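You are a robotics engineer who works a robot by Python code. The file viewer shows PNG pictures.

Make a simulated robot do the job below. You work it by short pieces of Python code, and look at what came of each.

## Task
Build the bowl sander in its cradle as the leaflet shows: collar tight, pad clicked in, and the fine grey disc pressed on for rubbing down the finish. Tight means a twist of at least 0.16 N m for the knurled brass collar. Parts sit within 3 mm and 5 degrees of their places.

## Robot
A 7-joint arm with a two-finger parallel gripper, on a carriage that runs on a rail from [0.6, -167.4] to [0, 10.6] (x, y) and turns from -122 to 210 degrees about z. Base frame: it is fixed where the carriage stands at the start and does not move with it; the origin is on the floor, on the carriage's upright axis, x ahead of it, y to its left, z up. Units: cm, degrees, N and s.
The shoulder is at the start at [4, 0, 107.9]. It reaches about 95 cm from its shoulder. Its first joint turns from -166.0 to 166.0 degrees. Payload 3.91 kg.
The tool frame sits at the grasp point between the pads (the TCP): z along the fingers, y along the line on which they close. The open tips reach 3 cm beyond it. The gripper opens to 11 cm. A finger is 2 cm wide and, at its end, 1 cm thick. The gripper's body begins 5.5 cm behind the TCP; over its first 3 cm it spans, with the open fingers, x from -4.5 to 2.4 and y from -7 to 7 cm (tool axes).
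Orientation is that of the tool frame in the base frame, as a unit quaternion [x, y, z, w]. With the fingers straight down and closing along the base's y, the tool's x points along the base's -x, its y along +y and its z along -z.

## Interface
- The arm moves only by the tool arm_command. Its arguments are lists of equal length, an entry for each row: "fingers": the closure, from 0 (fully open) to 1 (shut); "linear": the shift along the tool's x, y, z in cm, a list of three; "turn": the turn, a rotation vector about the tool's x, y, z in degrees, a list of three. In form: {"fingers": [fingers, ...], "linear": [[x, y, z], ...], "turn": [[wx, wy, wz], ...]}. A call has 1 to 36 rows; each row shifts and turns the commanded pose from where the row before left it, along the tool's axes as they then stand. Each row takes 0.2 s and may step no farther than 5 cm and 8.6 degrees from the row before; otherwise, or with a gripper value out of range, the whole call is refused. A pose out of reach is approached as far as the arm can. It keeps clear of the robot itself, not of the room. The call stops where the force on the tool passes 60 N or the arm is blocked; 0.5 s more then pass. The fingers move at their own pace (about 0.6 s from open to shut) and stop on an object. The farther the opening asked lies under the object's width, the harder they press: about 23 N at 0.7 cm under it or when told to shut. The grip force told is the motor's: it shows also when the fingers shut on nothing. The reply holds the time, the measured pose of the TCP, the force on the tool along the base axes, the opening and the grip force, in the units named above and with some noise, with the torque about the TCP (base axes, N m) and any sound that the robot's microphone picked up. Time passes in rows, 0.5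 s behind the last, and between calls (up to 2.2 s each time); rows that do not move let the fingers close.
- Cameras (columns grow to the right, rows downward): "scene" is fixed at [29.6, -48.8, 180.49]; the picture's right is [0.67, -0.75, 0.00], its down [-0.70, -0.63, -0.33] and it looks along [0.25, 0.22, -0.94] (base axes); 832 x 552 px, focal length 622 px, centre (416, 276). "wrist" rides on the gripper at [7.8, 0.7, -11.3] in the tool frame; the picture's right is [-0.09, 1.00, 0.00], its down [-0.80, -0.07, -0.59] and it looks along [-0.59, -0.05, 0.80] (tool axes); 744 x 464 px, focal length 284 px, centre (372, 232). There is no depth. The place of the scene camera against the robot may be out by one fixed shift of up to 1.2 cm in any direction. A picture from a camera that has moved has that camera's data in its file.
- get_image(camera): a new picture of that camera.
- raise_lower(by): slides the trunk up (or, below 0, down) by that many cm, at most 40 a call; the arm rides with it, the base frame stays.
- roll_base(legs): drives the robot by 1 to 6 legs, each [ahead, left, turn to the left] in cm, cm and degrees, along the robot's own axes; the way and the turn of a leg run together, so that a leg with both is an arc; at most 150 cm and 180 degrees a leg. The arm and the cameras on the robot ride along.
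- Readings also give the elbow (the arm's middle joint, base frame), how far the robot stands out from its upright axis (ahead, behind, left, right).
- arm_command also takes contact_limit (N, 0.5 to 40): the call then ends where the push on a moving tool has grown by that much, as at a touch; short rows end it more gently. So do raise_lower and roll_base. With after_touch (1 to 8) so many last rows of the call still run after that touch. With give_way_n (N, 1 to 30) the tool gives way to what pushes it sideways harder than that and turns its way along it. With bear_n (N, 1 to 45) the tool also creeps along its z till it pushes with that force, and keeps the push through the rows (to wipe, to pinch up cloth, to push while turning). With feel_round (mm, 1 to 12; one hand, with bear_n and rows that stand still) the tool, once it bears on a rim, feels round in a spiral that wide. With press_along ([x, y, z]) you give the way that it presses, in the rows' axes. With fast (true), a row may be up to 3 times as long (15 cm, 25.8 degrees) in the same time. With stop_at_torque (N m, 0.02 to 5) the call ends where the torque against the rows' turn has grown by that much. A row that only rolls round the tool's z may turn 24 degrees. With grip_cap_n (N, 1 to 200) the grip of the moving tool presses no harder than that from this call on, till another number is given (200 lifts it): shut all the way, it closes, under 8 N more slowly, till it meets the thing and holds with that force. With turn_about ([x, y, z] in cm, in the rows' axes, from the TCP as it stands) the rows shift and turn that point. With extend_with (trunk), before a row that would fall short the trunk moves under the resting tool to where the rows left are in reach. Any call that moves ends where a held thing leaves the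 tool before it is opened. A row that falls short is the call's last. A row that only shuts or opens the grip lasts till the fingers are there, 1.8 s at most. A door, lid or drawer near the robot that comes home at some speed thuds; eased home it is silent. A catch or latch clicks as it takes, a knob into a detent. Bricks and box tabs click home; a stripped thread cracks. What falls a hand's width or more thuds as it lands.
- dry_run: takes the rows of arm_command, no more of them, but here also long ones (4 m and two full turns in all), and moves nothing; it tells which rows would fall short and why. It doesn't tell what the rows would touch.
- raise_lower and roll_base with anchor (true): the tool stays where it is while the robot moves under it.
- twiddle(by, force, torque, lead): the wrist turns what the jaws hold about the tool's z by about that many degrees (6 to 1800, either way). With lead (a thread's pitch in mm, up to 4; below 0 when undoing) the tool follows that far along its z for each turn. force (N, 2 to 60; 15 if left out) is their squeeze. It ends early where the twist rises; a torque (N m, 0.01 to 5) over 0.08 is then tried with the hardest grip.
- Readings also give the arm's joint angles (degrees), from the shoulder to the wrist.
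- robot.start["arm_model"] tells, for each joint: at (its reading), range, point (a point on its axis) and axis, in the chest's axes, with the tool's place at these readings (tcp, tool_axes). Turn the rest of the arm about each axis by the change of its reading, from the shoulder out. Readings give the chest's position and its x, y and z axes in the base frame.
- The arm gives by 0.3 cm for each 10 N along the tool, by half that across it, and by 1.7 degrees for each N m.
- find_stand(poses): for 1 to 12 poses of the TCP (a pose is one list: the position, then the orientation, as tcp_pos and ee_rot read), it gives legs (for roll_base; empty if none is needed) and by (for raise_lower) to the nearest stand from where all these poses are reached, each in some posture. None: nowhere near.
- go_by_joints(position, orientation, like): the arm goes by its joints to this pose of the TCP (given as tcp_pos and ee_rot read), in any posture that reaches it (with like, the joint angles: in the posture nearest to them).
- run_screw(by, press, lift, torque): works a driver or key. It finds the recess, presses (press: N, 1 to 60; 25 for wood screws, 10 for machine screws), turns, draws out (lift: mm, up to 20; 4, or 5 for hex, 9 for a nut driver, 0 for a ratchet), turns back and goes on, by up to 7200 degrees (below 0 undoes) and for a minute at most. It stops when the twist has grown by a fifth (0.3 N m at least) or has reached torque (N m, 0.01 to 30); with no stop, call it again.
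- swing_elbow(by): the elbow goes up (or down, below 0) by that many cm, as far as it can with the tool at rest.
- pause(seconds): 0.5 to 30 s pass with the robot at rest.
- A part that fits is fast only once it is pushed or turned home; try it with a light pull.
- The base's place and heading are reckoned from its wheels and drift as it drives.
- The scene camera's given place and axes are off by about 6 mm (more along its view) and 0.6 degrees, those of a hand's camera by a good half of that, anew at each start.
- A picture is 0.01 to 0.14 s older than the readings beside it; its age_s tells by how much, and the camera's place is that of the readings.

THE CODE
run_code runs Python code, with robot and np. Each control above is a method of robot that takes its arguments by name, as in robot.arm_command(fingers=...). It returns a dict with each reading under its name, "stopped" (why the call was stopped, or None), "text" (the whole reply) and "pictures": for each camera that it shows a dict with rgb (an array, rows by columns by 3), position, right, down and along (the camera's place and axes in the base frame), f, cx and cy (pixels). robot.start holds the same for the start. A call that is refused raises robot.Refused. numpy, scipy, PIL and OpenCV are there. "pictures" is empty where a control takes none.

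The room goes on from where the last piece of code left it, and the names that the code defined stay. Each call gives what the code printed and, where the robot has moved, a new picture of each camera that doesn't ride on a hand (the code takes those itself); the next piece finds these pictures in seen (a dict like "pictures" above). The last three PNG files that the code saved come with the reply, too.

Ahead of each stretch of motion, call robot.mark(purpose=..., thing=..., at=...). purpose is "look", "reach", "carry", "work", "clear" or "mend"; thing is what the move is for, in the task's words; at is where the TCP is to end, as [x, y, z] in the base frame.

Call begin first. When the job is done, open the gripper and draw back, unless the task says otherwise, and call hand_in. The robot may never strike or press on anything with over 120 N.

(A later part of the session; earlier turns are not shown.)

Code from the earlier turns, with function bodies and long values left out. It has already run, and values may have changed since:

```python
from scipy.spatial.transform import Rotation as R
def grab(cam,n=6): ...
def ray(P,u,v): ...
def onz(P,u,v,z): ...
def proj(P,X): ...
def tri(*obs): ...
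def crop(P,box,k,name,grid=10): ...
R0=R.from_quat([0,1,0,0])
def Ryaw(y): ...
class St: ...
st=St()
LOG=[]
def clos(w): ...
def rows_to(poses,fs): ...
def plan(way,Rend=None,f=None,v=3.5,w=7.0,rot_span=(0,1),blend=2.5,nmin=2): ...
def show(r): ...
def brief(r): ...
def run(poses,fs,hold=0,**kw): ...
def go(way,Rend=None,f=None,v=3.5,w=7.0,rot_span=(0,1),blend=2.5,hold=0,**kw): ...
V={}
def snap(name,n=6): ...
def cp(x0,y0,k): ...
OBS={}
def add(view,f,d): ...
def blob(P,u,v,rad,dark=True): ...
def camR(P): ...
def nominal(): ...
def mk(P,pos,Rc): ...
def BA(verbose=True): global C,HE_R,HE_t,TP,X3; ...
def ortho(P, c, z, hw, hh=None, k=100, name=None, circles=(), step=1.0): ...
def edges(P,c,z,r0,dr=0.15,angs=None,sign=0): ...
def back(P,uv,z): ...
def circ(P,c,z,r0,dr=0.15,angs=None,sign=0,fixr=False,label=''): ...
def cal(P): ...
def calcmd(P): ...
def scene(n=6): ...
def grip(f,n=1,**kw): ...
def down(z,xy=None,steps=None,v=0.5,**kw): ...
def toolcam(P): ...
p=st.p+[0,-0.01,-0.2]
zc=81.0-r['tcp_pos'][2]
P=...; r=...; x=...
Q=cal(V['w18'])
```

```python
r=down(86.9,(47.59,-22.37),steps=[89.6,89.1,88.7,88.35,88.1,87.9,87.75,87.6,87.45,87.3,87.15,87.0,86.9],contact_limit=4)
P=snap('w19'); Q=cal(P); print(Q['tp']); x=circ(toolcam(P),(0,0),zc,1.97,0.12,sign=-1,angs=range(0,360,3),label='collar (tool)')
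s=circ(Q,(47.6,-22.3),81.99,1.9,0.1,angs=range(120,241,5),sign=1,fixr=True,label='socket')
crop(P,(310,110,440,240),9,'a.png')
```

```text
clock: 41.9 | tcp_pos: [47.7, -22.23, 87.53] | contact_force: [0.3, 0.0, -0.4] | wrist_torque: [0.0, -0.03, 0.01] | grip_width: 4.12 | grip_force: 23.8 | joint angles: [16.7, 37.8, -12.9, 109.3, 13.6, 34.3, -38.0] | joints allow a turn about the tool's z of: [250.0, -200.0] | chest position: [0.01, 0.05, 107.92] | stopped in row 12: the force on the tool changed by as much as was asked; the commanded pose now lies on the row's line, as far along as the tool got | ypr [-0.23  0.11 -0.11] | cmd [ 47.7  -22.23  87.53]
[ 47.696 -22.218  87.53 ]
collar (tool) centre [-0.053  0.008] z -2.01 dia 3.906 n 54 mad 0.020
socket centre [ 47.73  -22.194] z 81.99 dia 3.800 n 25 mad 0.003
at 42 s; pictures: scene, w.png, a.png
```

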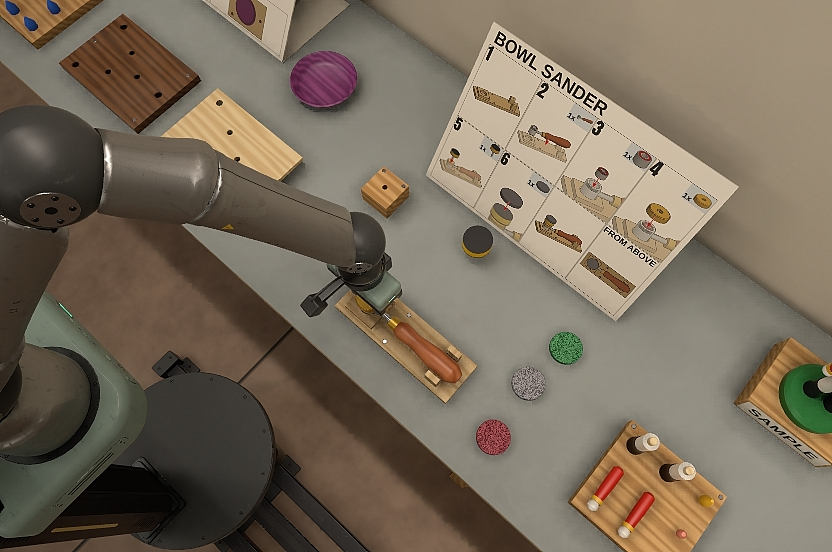

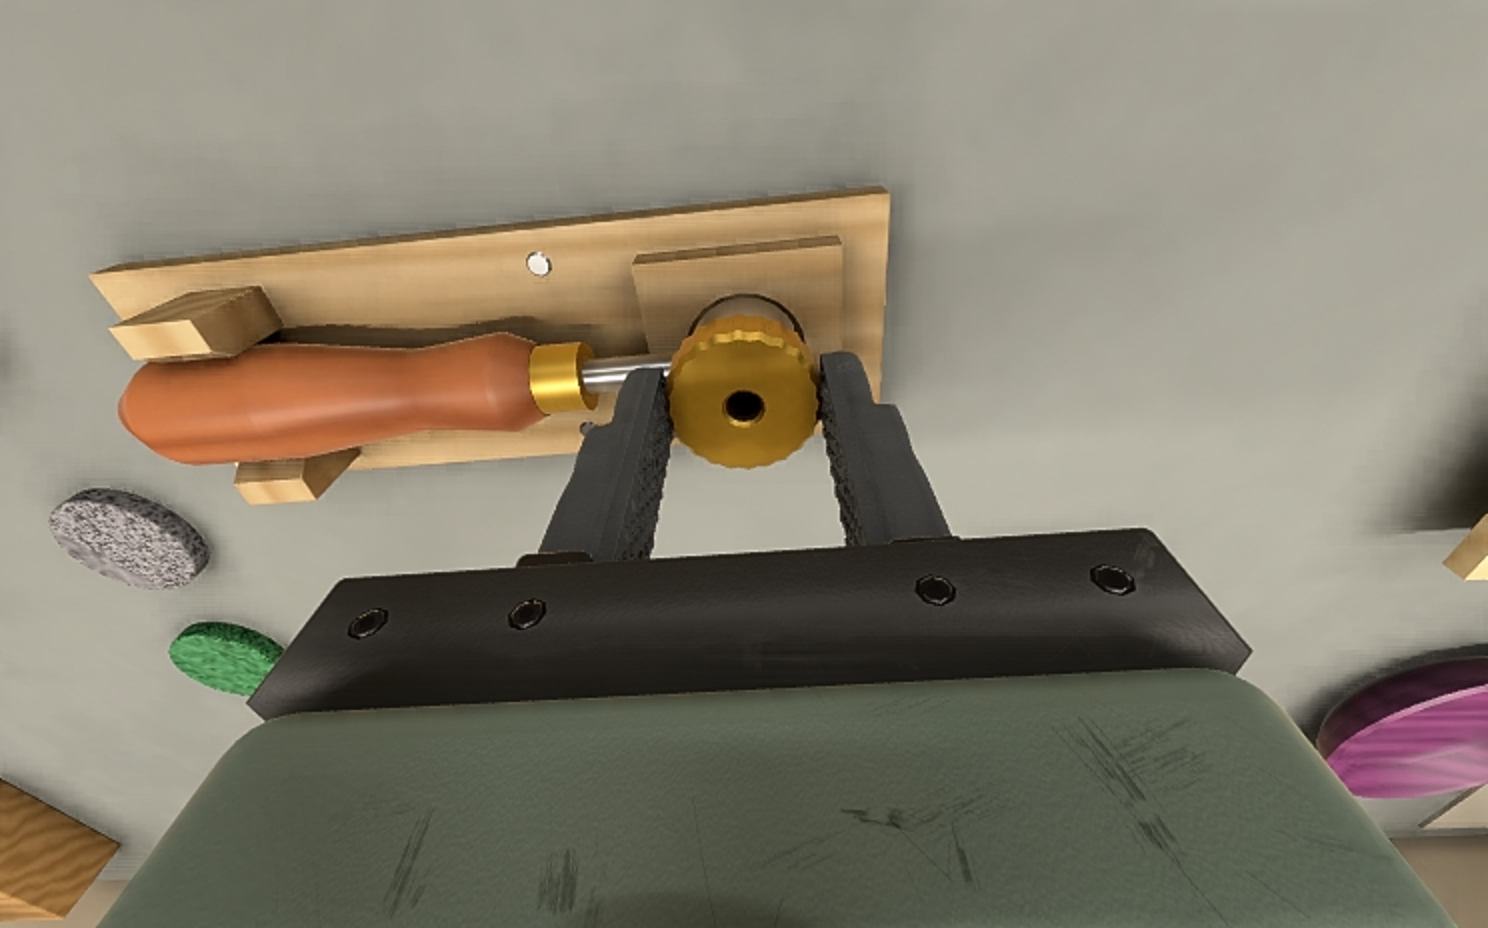

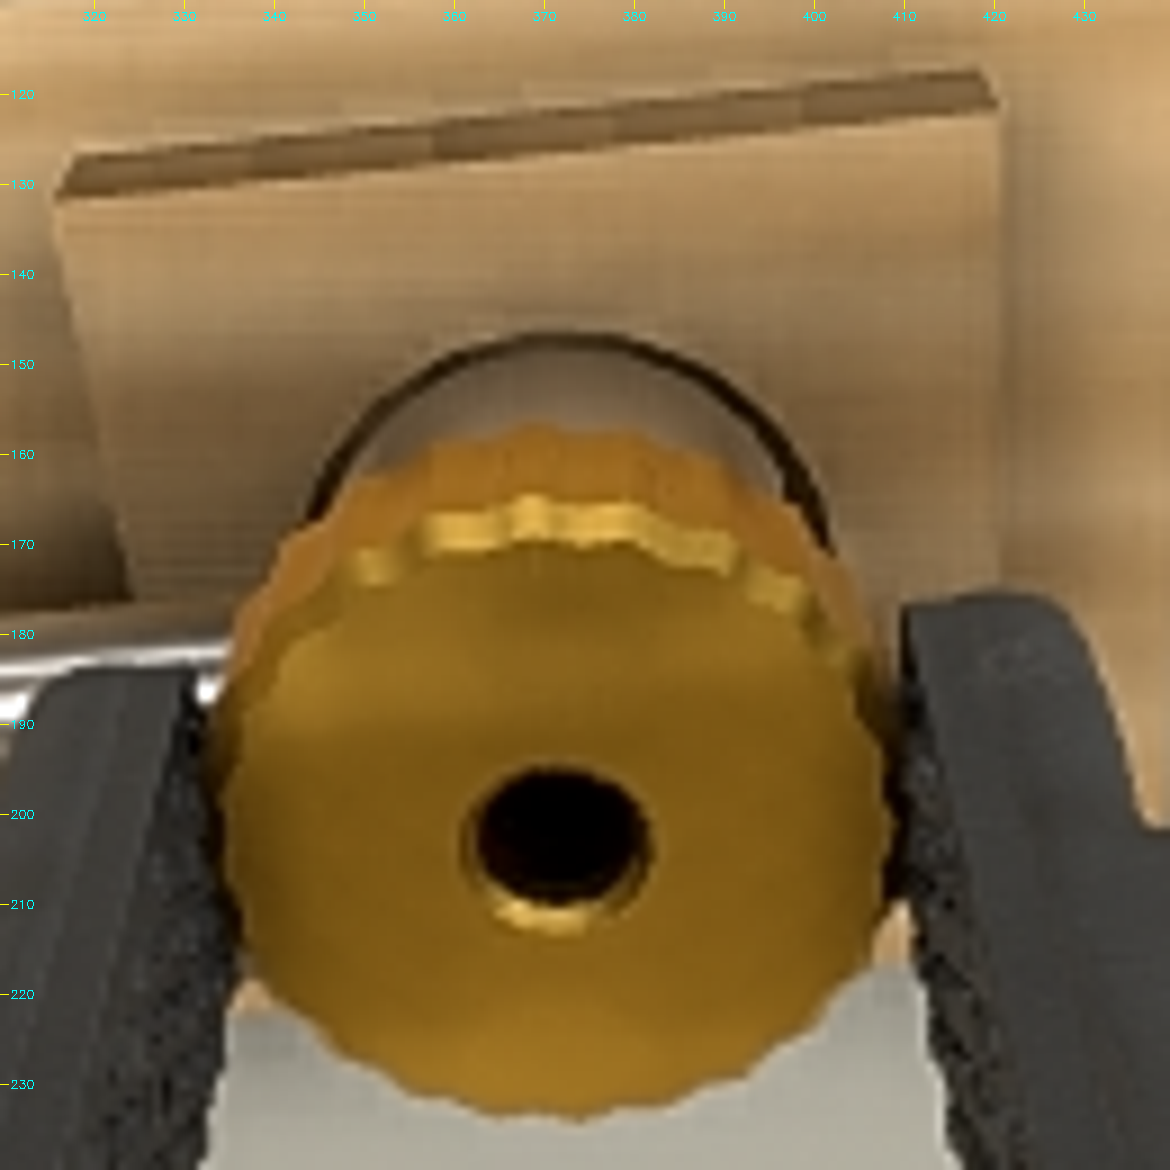

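```python
robot.mark(purpose='work',thing='screw the knurled brass collar tight',at=[47.6,-22.3,86.9])
steps=[0,5,10]+[14]*15+[10,5]
rows=dict(fingers=[1.0]*len(steps),linear=[[0,0,0]]*len(steps),turn=[[0,0,s] for s in steps])
print(sum(steps),robot.dry_run(**rows)['text'])
r=robot.arm_command(**rows,bear_n=5,stop_at_torque=0.15)
def took(r,f=None):
    st.last=r; LOG.append(r); st.p=np.array(r['tcp_pos'],float); st.R=R.from_quat(r['ee_rot'])
    if f is not None: st.f=f
    brief(r)
took(r)
P=snap('w20'); Q=cal(P); print(Q['tp']); x=circ(toolcam(P),(0,0),zc,1.97,0.12,sign=-1,angs=range(0,360,3),label='collar (tool)')
crop(P,(310,110,440,240),9,'a.png')
```

```text
240 every row is in reach
clock: 46.3 | tcp_pos: [47.45, -22.11, 87.47] | contact_force: [-0.8, 4.2, 2.2] | wrist_torque: [0.06, 0.0, 0.03] | grip_width: 4.12 | grip_force: 23.0 | joint angles: [-16.7, 56.6, -60.1, 109.4, 62.3, 55.0, 165.3] | joints allow a turn about the tool's z of: [10.0, -360.0] | chest position: [0.0, 0.07, 107.92] | ypr [120.     0.04   0.16] | cmd [ 47.45 -22.11  87.47]
[ 47.614 -22.152  87.468]
collar (tool) centre [-0.029  0.001] z -2.01 dia 3.910 n 115 mad 0.017
at 46 s; pictures: scene, w.png, a.png
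```

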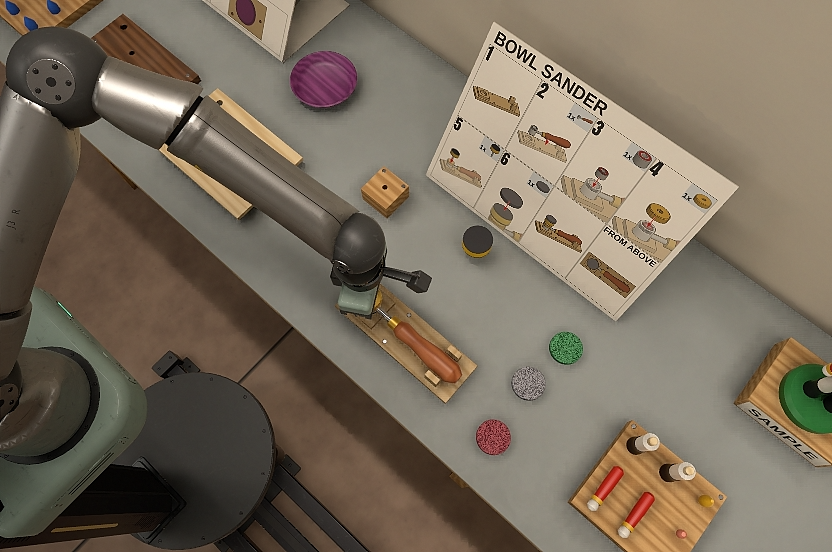

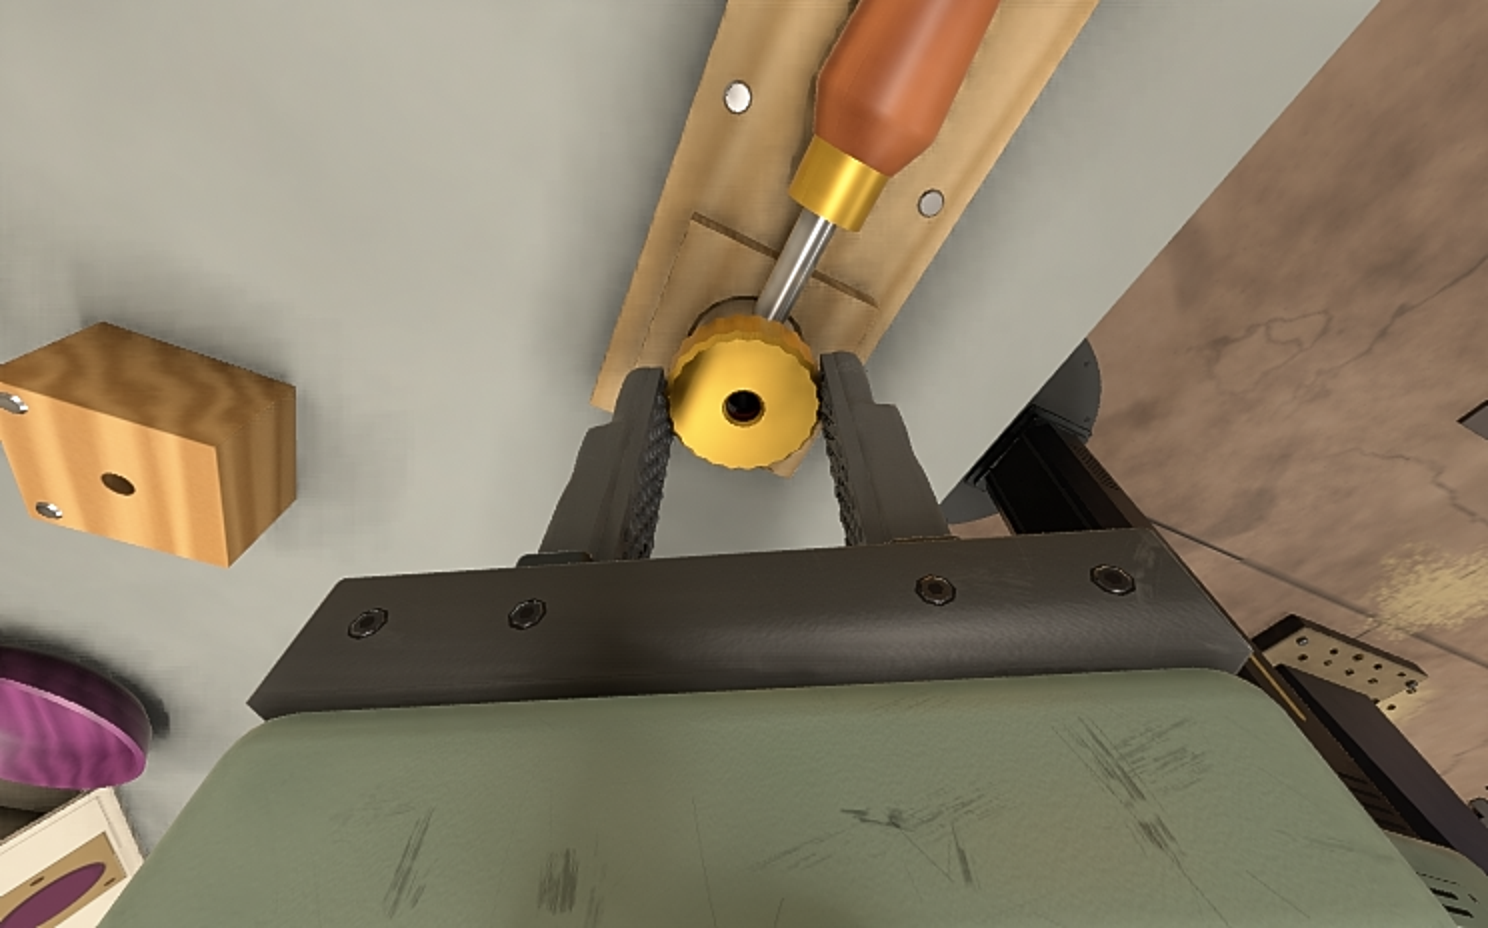

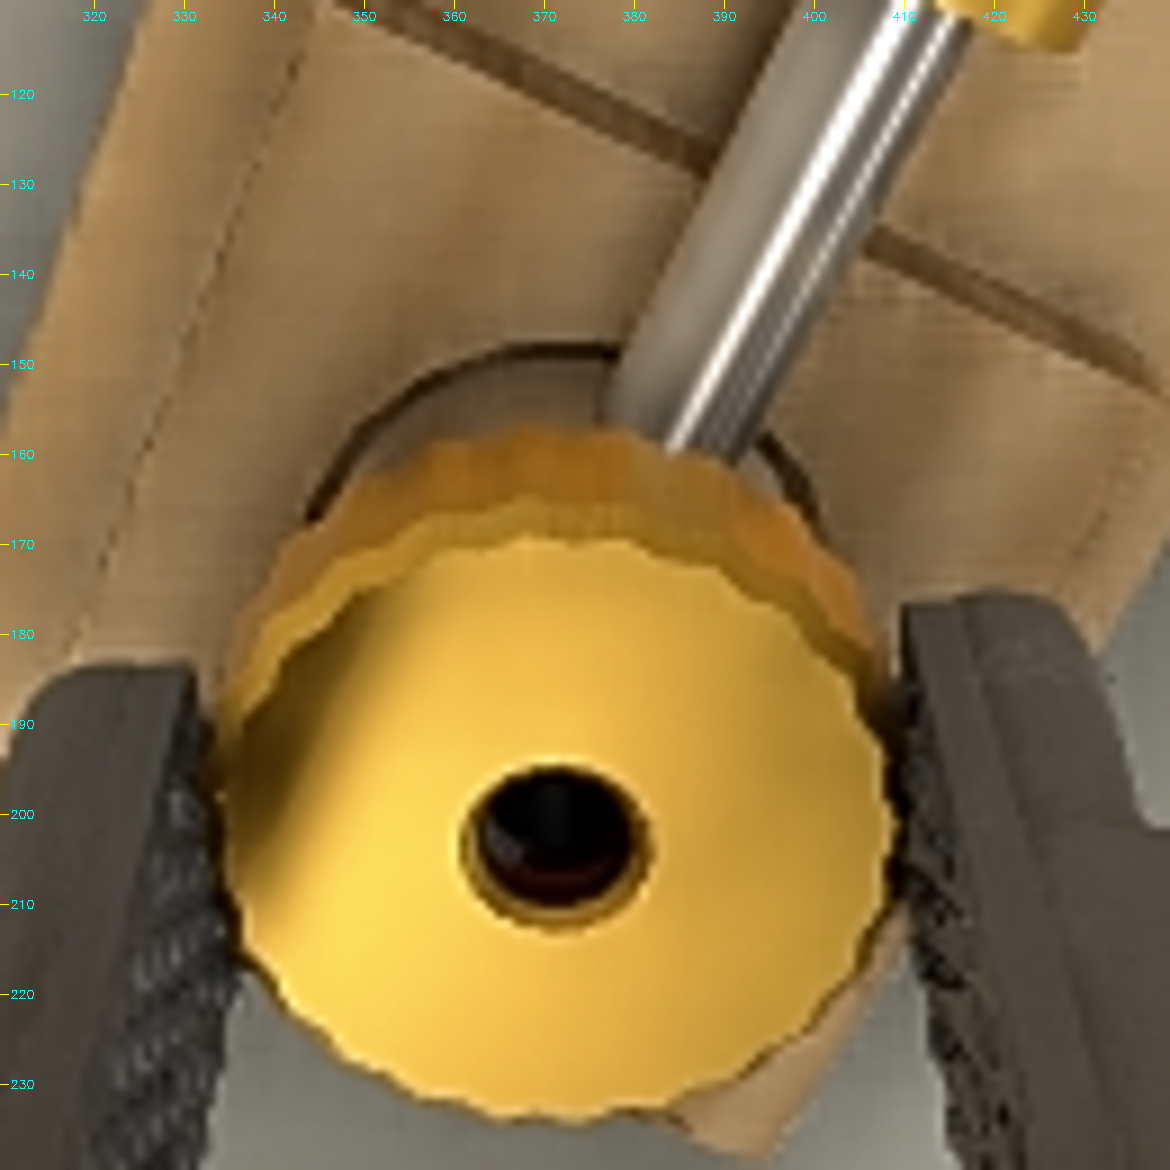

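```python
crop(V['w20'],(285,30,485,245),6,'a.png')
crop(V['w19'],(250,80,460,160),7,'b.png')
crop(V['w20'],(0,150,160,295),7,'c.png')
```

```text
at 46 s; pictures: a.png, b.png, c.png
```

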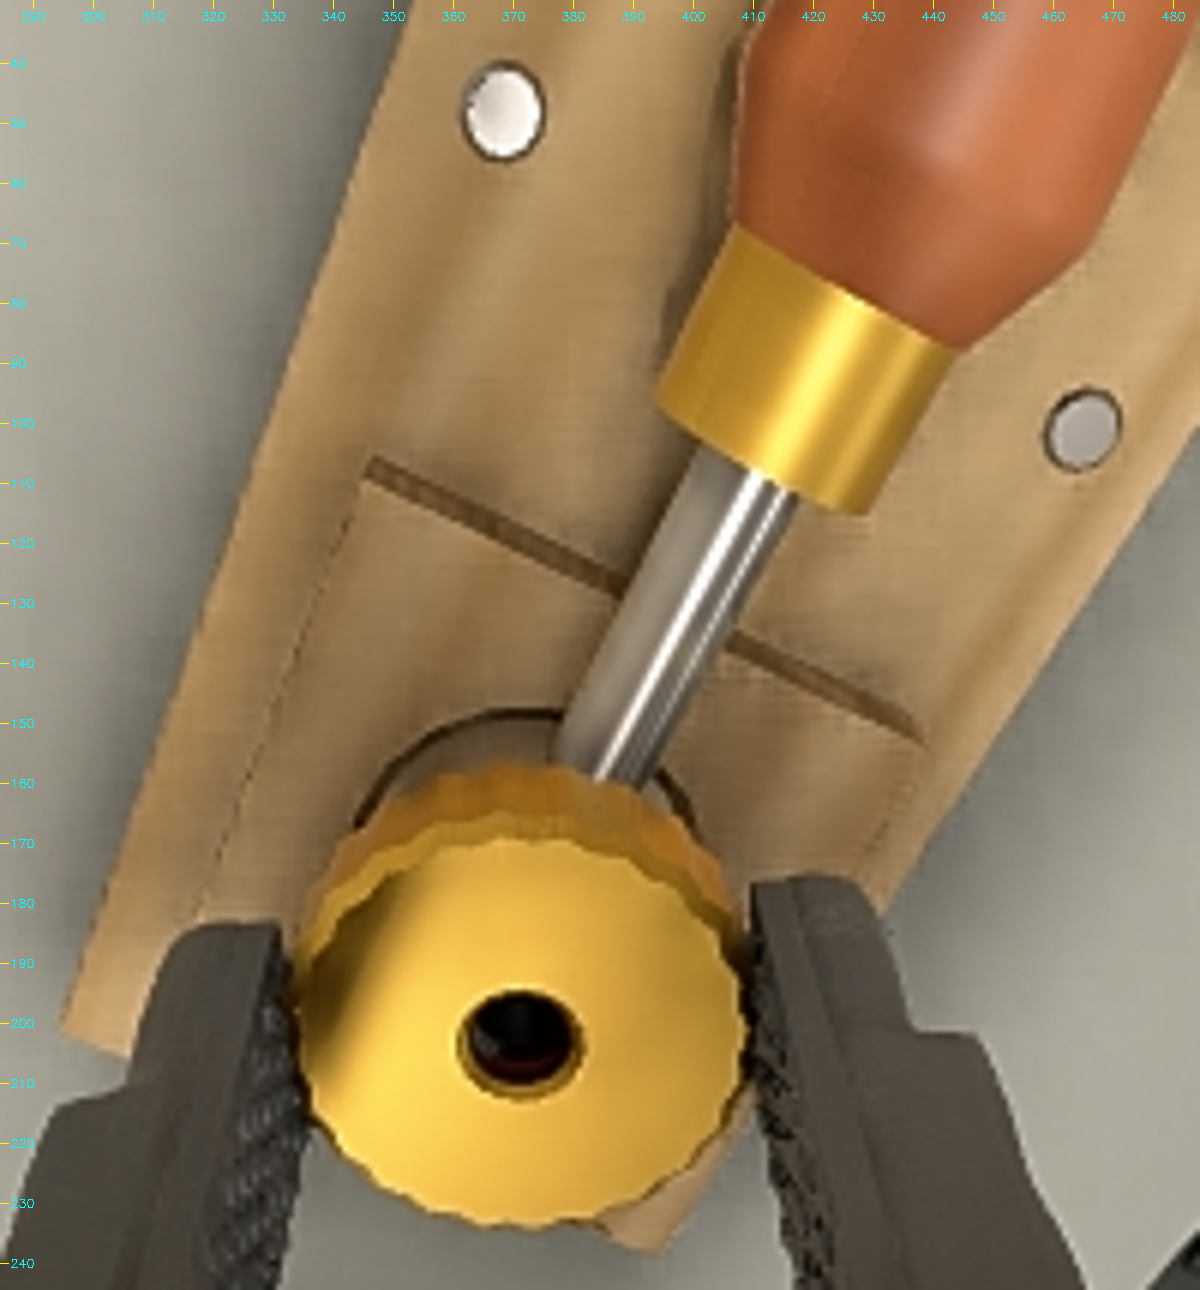

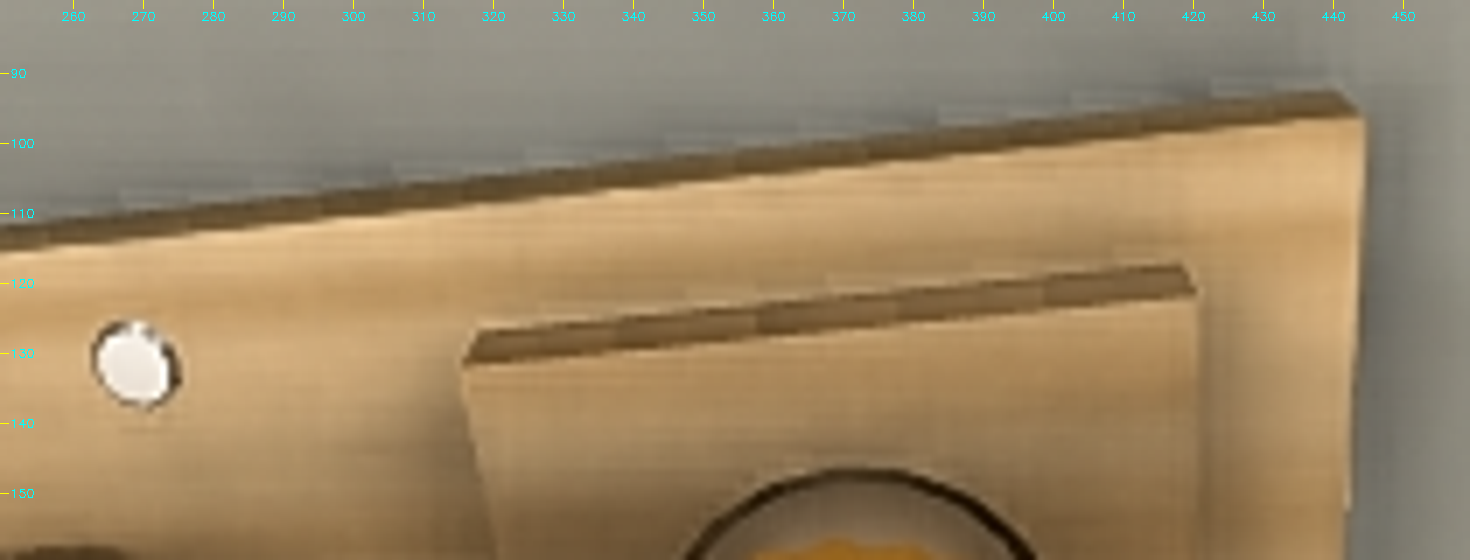

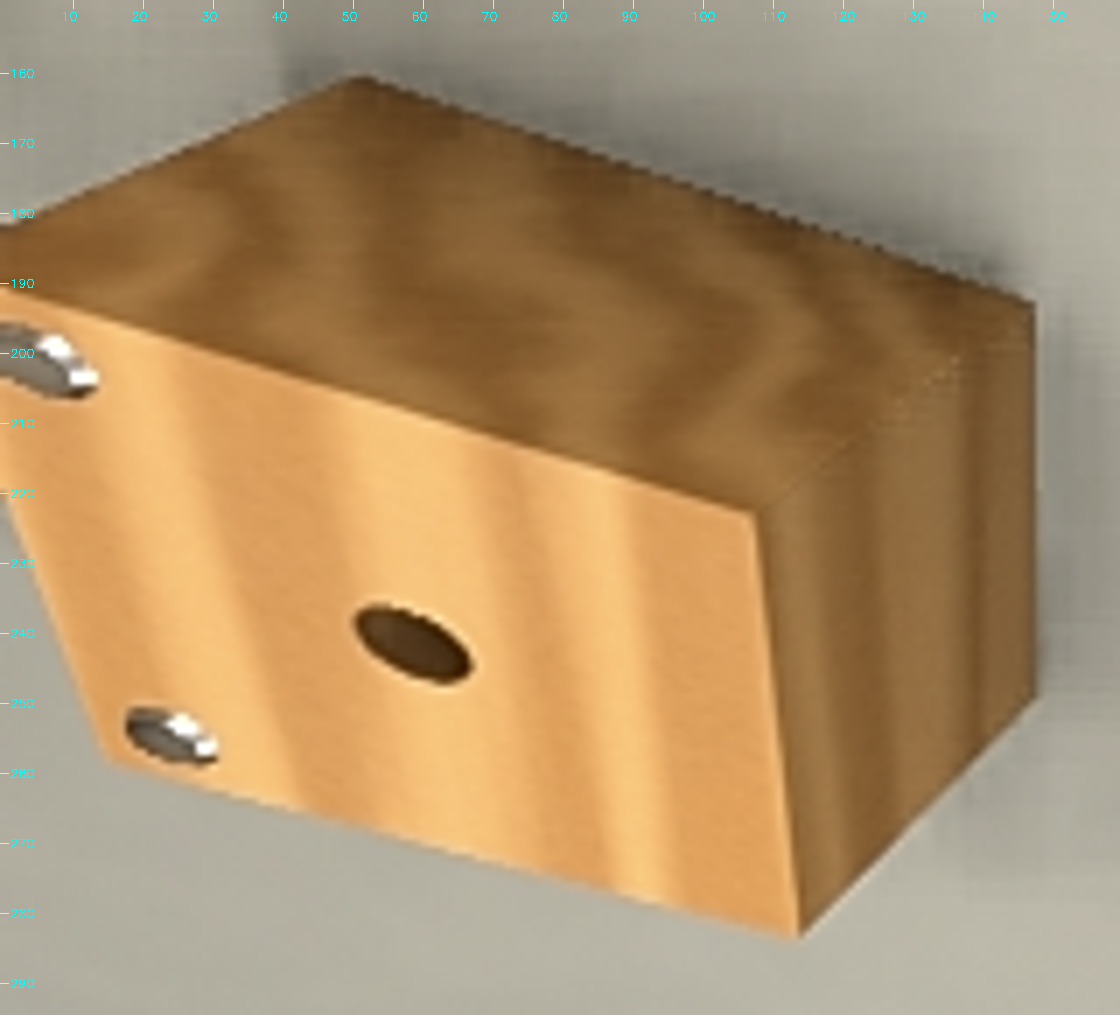

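```python
add('w20',cp(285,30,6),dict(screw2=(504,111),screw1=(1083,430),kB=(363,477),kA=(930,748),cC=(60,1033),cD=(659,1258)))
add('w20',cp(0,150,7),dict(bhole=(413,644),bs1=(170,736),bk2=(755,515),bk1=(799,939),bk4=(106,762),bk2b=(1035,302),bk1b=(1038,697)))
add('w19',cp(250,80,7),dict(screw1=(136,364),kA=(462,367),kD=(1198,294),cD=(1366,116)))
add('w19',cp(0,0,2),dict(cA=(89,274)))
BA(False)
for n in ('kA','kB','kC','kD','cD','head2','pad','grey','collar','bk2b'): print(n,X3[n],{v:(proj(C[v],X3[n])-uv).round(1).tolist() for v,uv in OBS[n].items()})
for v in ('w19','w20'): print(v,(TP[v][1]*R0.inv()).as_euler('zyx',degrees=True))
```

```text
cost 45.965233606728006 216 he [ 0.013  0.035  0.268 -0.089 -0.019  0.015] sd [0.042 0.027 0.109 0.096 0.079 0.084] scene [ 0.895  0.073  0.557  0.127 -0.324  0.308] fing [-0.03  -0.032  0.072]
w0 [ 0.054  0.058 -0.031 -0.001 -0.004  0.026] tool [ 27.725 -38.021 114.828] minus cmd [0.055 0.059 0.008]
w1 [ 0.018 -0.054  0.029 -0.049 -0.015 -0.055] tool [ 46.158 -17.485 104.34 ] minus cmd [ 0.158  0.015 -0.16 ]
w2 [-0.003  0.094 -0.02   0.053 -0.031 -0.005] tool [56.955 -3.192 95.008] minus cmd [-0.045  0.208  0.008]
w4 [-0.     0.052 -0.005  0.058 -0.002 -0.043] tool [49.585  0.543 83.715] minus cmd [ 0.055 -0.017 -0.035]
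w6 [-0.023  0.008  0.014  0.002  0.001  0.004] tool [ 47.607 -27.394  88.224] minus cmd [ 0.067  0.126 -0.076]
w8 [-0.053 -0.034  0.015 -0.     0.004  0.005] tool [ 47.569 -27.394  84.951] minus cmd [0.059 0.126 0.251]
w9 [ 0.01  -0.01  -0.    -0.001  0.003 -0.001] tool [ 39.866 -15.083  86.309] minus cmd [ 0.016  0.077 -0.191]
w18 [ 0.001  0.029  0.029 -0.019  0.002 -0.058] tool [ 47.585 -22.228  90.034] minus cmd [0.035 0.132 0.034]
w19 [-0.024 -0.079  0.015 -0.004  0.006  0.015] tool [ 47.673 -22.297  87.545] minus cmd [-0.027 -0.067  0.015]
w20 [ 0.016 -0.06  -0.05  -0.011 -0.027  0.129] tool [ 47.63  -22.211  87.418] minus cmd [ 0.18  -0.101 -0.052]
kA [ 44.622 -25.266  82.104] {'S': [-0.5, 0.0], 'w0': [0.3, 0.7], 'w1': [-0.6, -0.2], 'w18': [0.1, -0.1], 'w20': [-0.5, -0.2], 'w19': [-0.2, -0.1]}
kB [ 50.612 -25.271  82.113] {'S': [0.1, -0.7], 'w1': [0.1, -0.1], 'w2': [0.4, -0.1], 'w8': [-0.1, 0.1], 'w20': [0.3, -0.2]}
kC [ 50.608 -19.257  82.096] {'w1': [0.2, 0.1], 'w2': [0.5, -0.0], 'w8': [0.0, -0.1], 'w6': [-0.1, 0.1], 'w9': [0.1, 0.1], 'w4': [-0.4, 0.0]}
kD [ 44.605 -19.279  82.098] {'S': [-0.3, -0.3], 'w1': [-0.0, 0.1], 'w8': [-0.0, 0.1], 'w6': [-0.2, -0.2], 'w18': [-0.3, -0.0], 'w19': [-0.2, 0.1]}
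cD [ 43.611 -17.783  81.098] {'S': [0.1, 0.2], 'w1': [-0.2, 0.1], 'w18': [0.1, 0.1], 'w20': [0.1, -0.1], 'w19': [0.3, -0.1]}
head2 [ 47.568 -22.244  84.749] {'w8': [0.0, 0.0], 'S': [-0.0, 0.0]}
pad [ 66.75  -29.227  86.415] {'S': [-0.0, 0.1], 'w2': [0.0, 0.1]}
grey [ 55.045 -50.194  80.729] {'w0': [0.2, 0.0], 'S': [0.0, 0.1]}
collar [ 67.069 -20.393  81.076] {'S': [-0.0, 0.1], 'w1': [0.0, 0.2], 'w2': [0.1, 0.0]}
bk2b [ 61.61  -13.206  79.985] {'S': [-0.2, 0.3], 'w1': [0.1, -0.0], 'w2': [-0.1, -0.2], 'w20': [-0.4, 0.0]}
w19 [-0.2    0.03  -0.289]
w20 [120.048   0.003   0.106]
at 46 s; pictures: none, as the robot has not moved
```

```python
r=robot.twiddle(by=1440,force=12,torque=0.25,lead=1.5)
took(r); st.f=clos(r['grip_width']); print(r['stopped'])
P=snap('w21'); Q=cal(P); print(Q['tp']); x=circ(toolcam(P),(0,0),zc,1.97,0.15,sign=-1,angs=range(0,360,3),label='collar (tool)')
crop(P,(310,110,440,240),9,'a.png')
```

```text
clock: 86.7 | tcp_pos: [47.61, -22.3, 87.07] | contact_force: [0.4, 0.1, 0.7] | mean force: [-0.03, -0.19, -0.22] | wrist_torque: [-0.01, 0.02, 0.03] | grip_width: 6.32 | grip_force: 0.1 | joint angles: [4.4, 41.3, -28.8, 109.2, 30.8, 37.7, 62.1] | chest position: [0.01, 0.05, 107.92] | fingers rolled: 829.0 | strokes: 7 | stopped: the twist at the wrist rose to the torque asked for | ypr [-114.34    0.51   -0.06] | cmd [ 47.61 -22.3   87.07]
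the twist at the wrist rose to the torque asked for
[ 47.717 -22.301  87.14 ]
collar (tool) centre [0.025 0.023] z -2.01 dia 3.899 n 113 mad 0.020
at 87 s; pictures: scene, w.png, a.png
```

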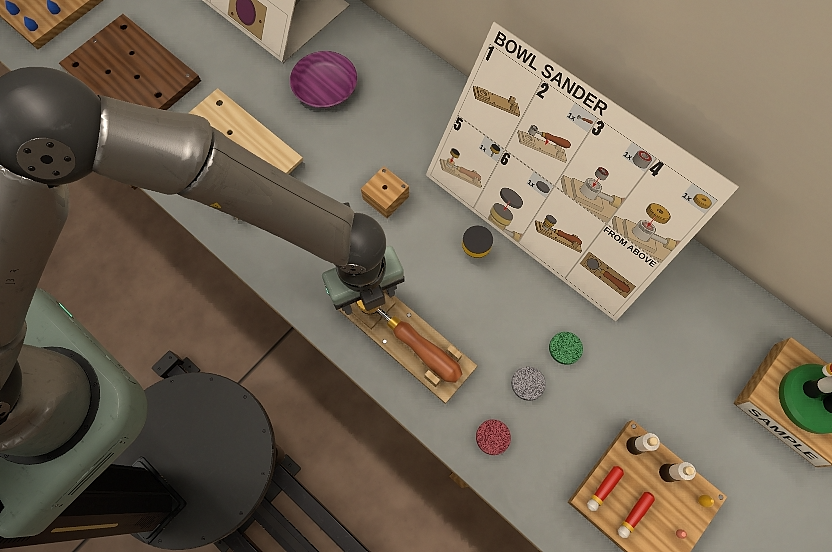

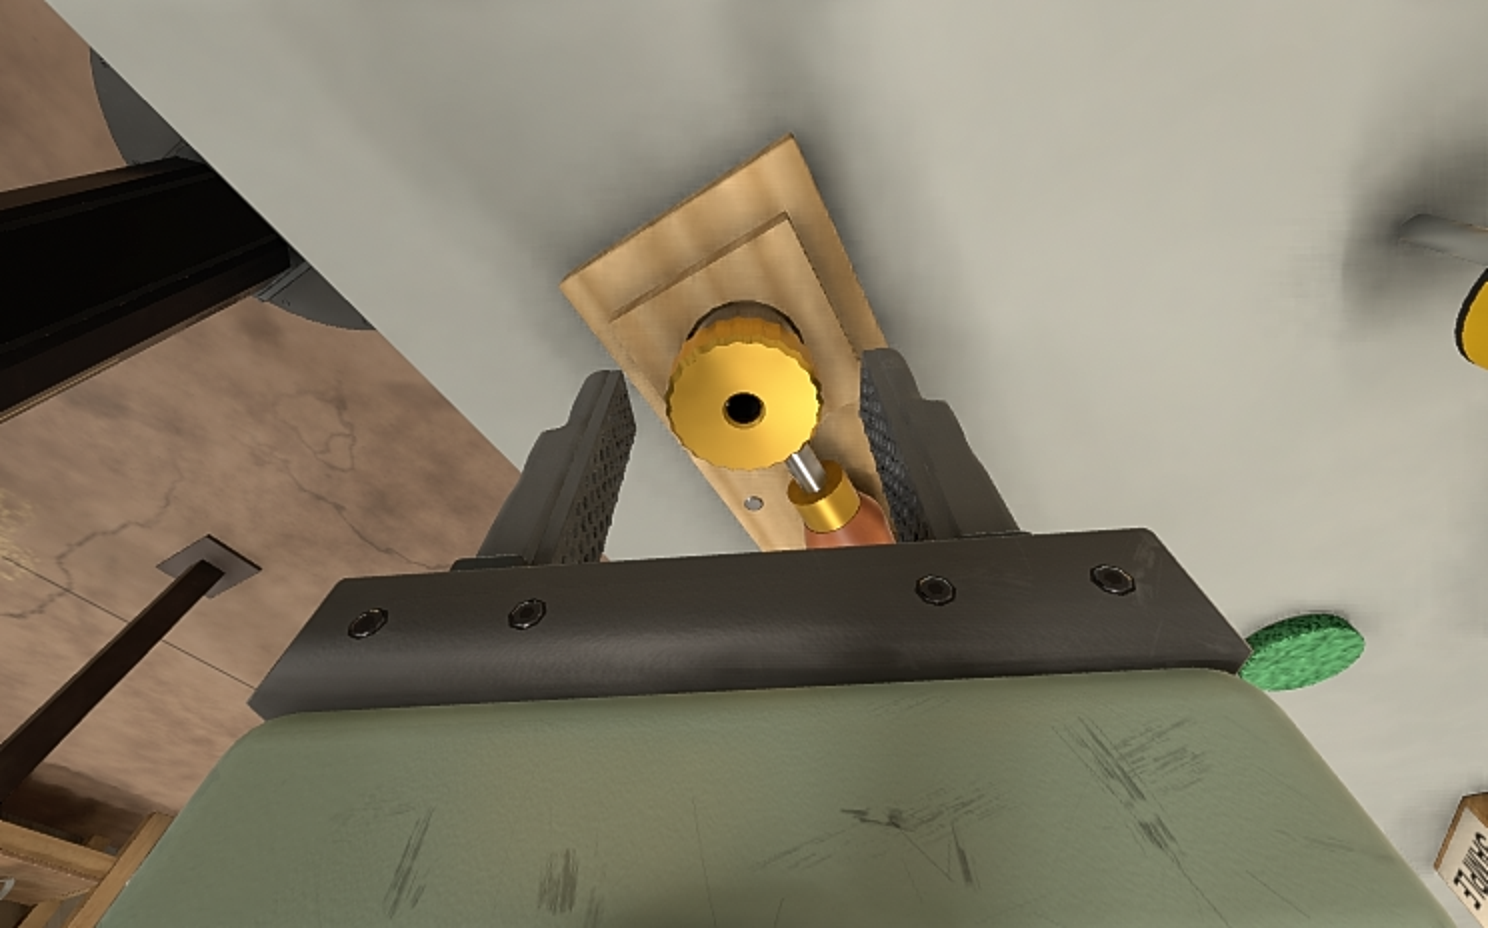

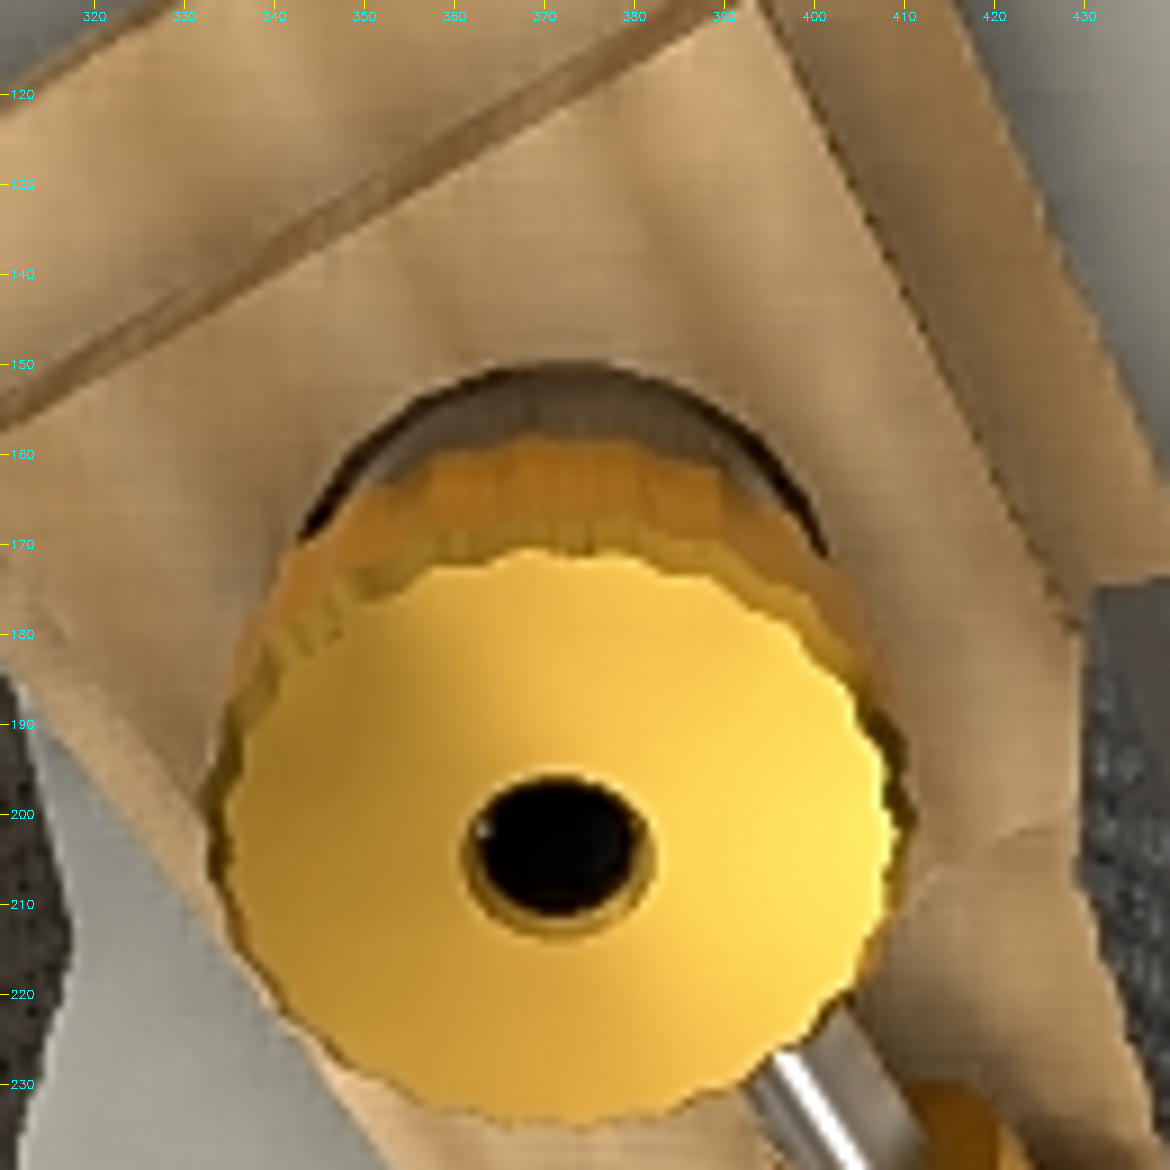

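```python
st.p=np.array([47.62,-22.33,87.1])
robot.mark(purpose='reach',thing='pad',at=[66.75,-29.25,87.65])
a=st.p.copy()
r=go([[a[0],a[1],92.5],[66.72,-29.3,92.5],[66.72,-29.3,90.6]],Ryaw(-90),f=clos(7.0),v=3.0,blend=1.6,rot_span=(0.15,0.85),hold=1)
P=snap('w22'); Q=cal(P); print(Q['tp'])
x=circ(Q,(66.75,-29.25),86.41,2.5,0.25,sign=1,angs=range(-180,1,4),label='pad')
S5=scene(6); circ(S5,(47.6,-22.3),85.08,0.5,0.25,sign=1,label='S collar hole')
ortho(Q,(66.75,-29.25),86.41,4,4,130,'a.png',circles=[(66.75,-29.25,2.5)])
crop(V['w3'],(0,280,120,410),8,'b.png')
```

```text
clock: 89.6 | tcp_pos: [66.53, -29.2, 90.34] | contact_force: [-0.3, 0.5, -0.4] | wrist_torque: [-0.01, 0.02, 0.01] | grip_width: 7.06 | grip_force: 0.0 | joint angles: [14.3, 62.8, -24.3, 54.8, 23.4, 66.3, 54.6] | joints allow a turn about the tool's z of: [130.0, -250.0] | chest position: [0.0, 0.05, 107.92] | ypr [-90.49  -0.16  -0.32] | cmd [ 66.72 -29.3   90.6 ]
[ 66.674 -29.131  90.433]
pad centre [ 66.738 -29.082] z 86.41 dia 4.950 n 46 mad 0.007
S collar hole centre [ 47.608 -22.237] z 85.08 dia 1.065 n 60 mad 0.015
at 90 s; pictures: scene, w.png, a.png, b.png
```

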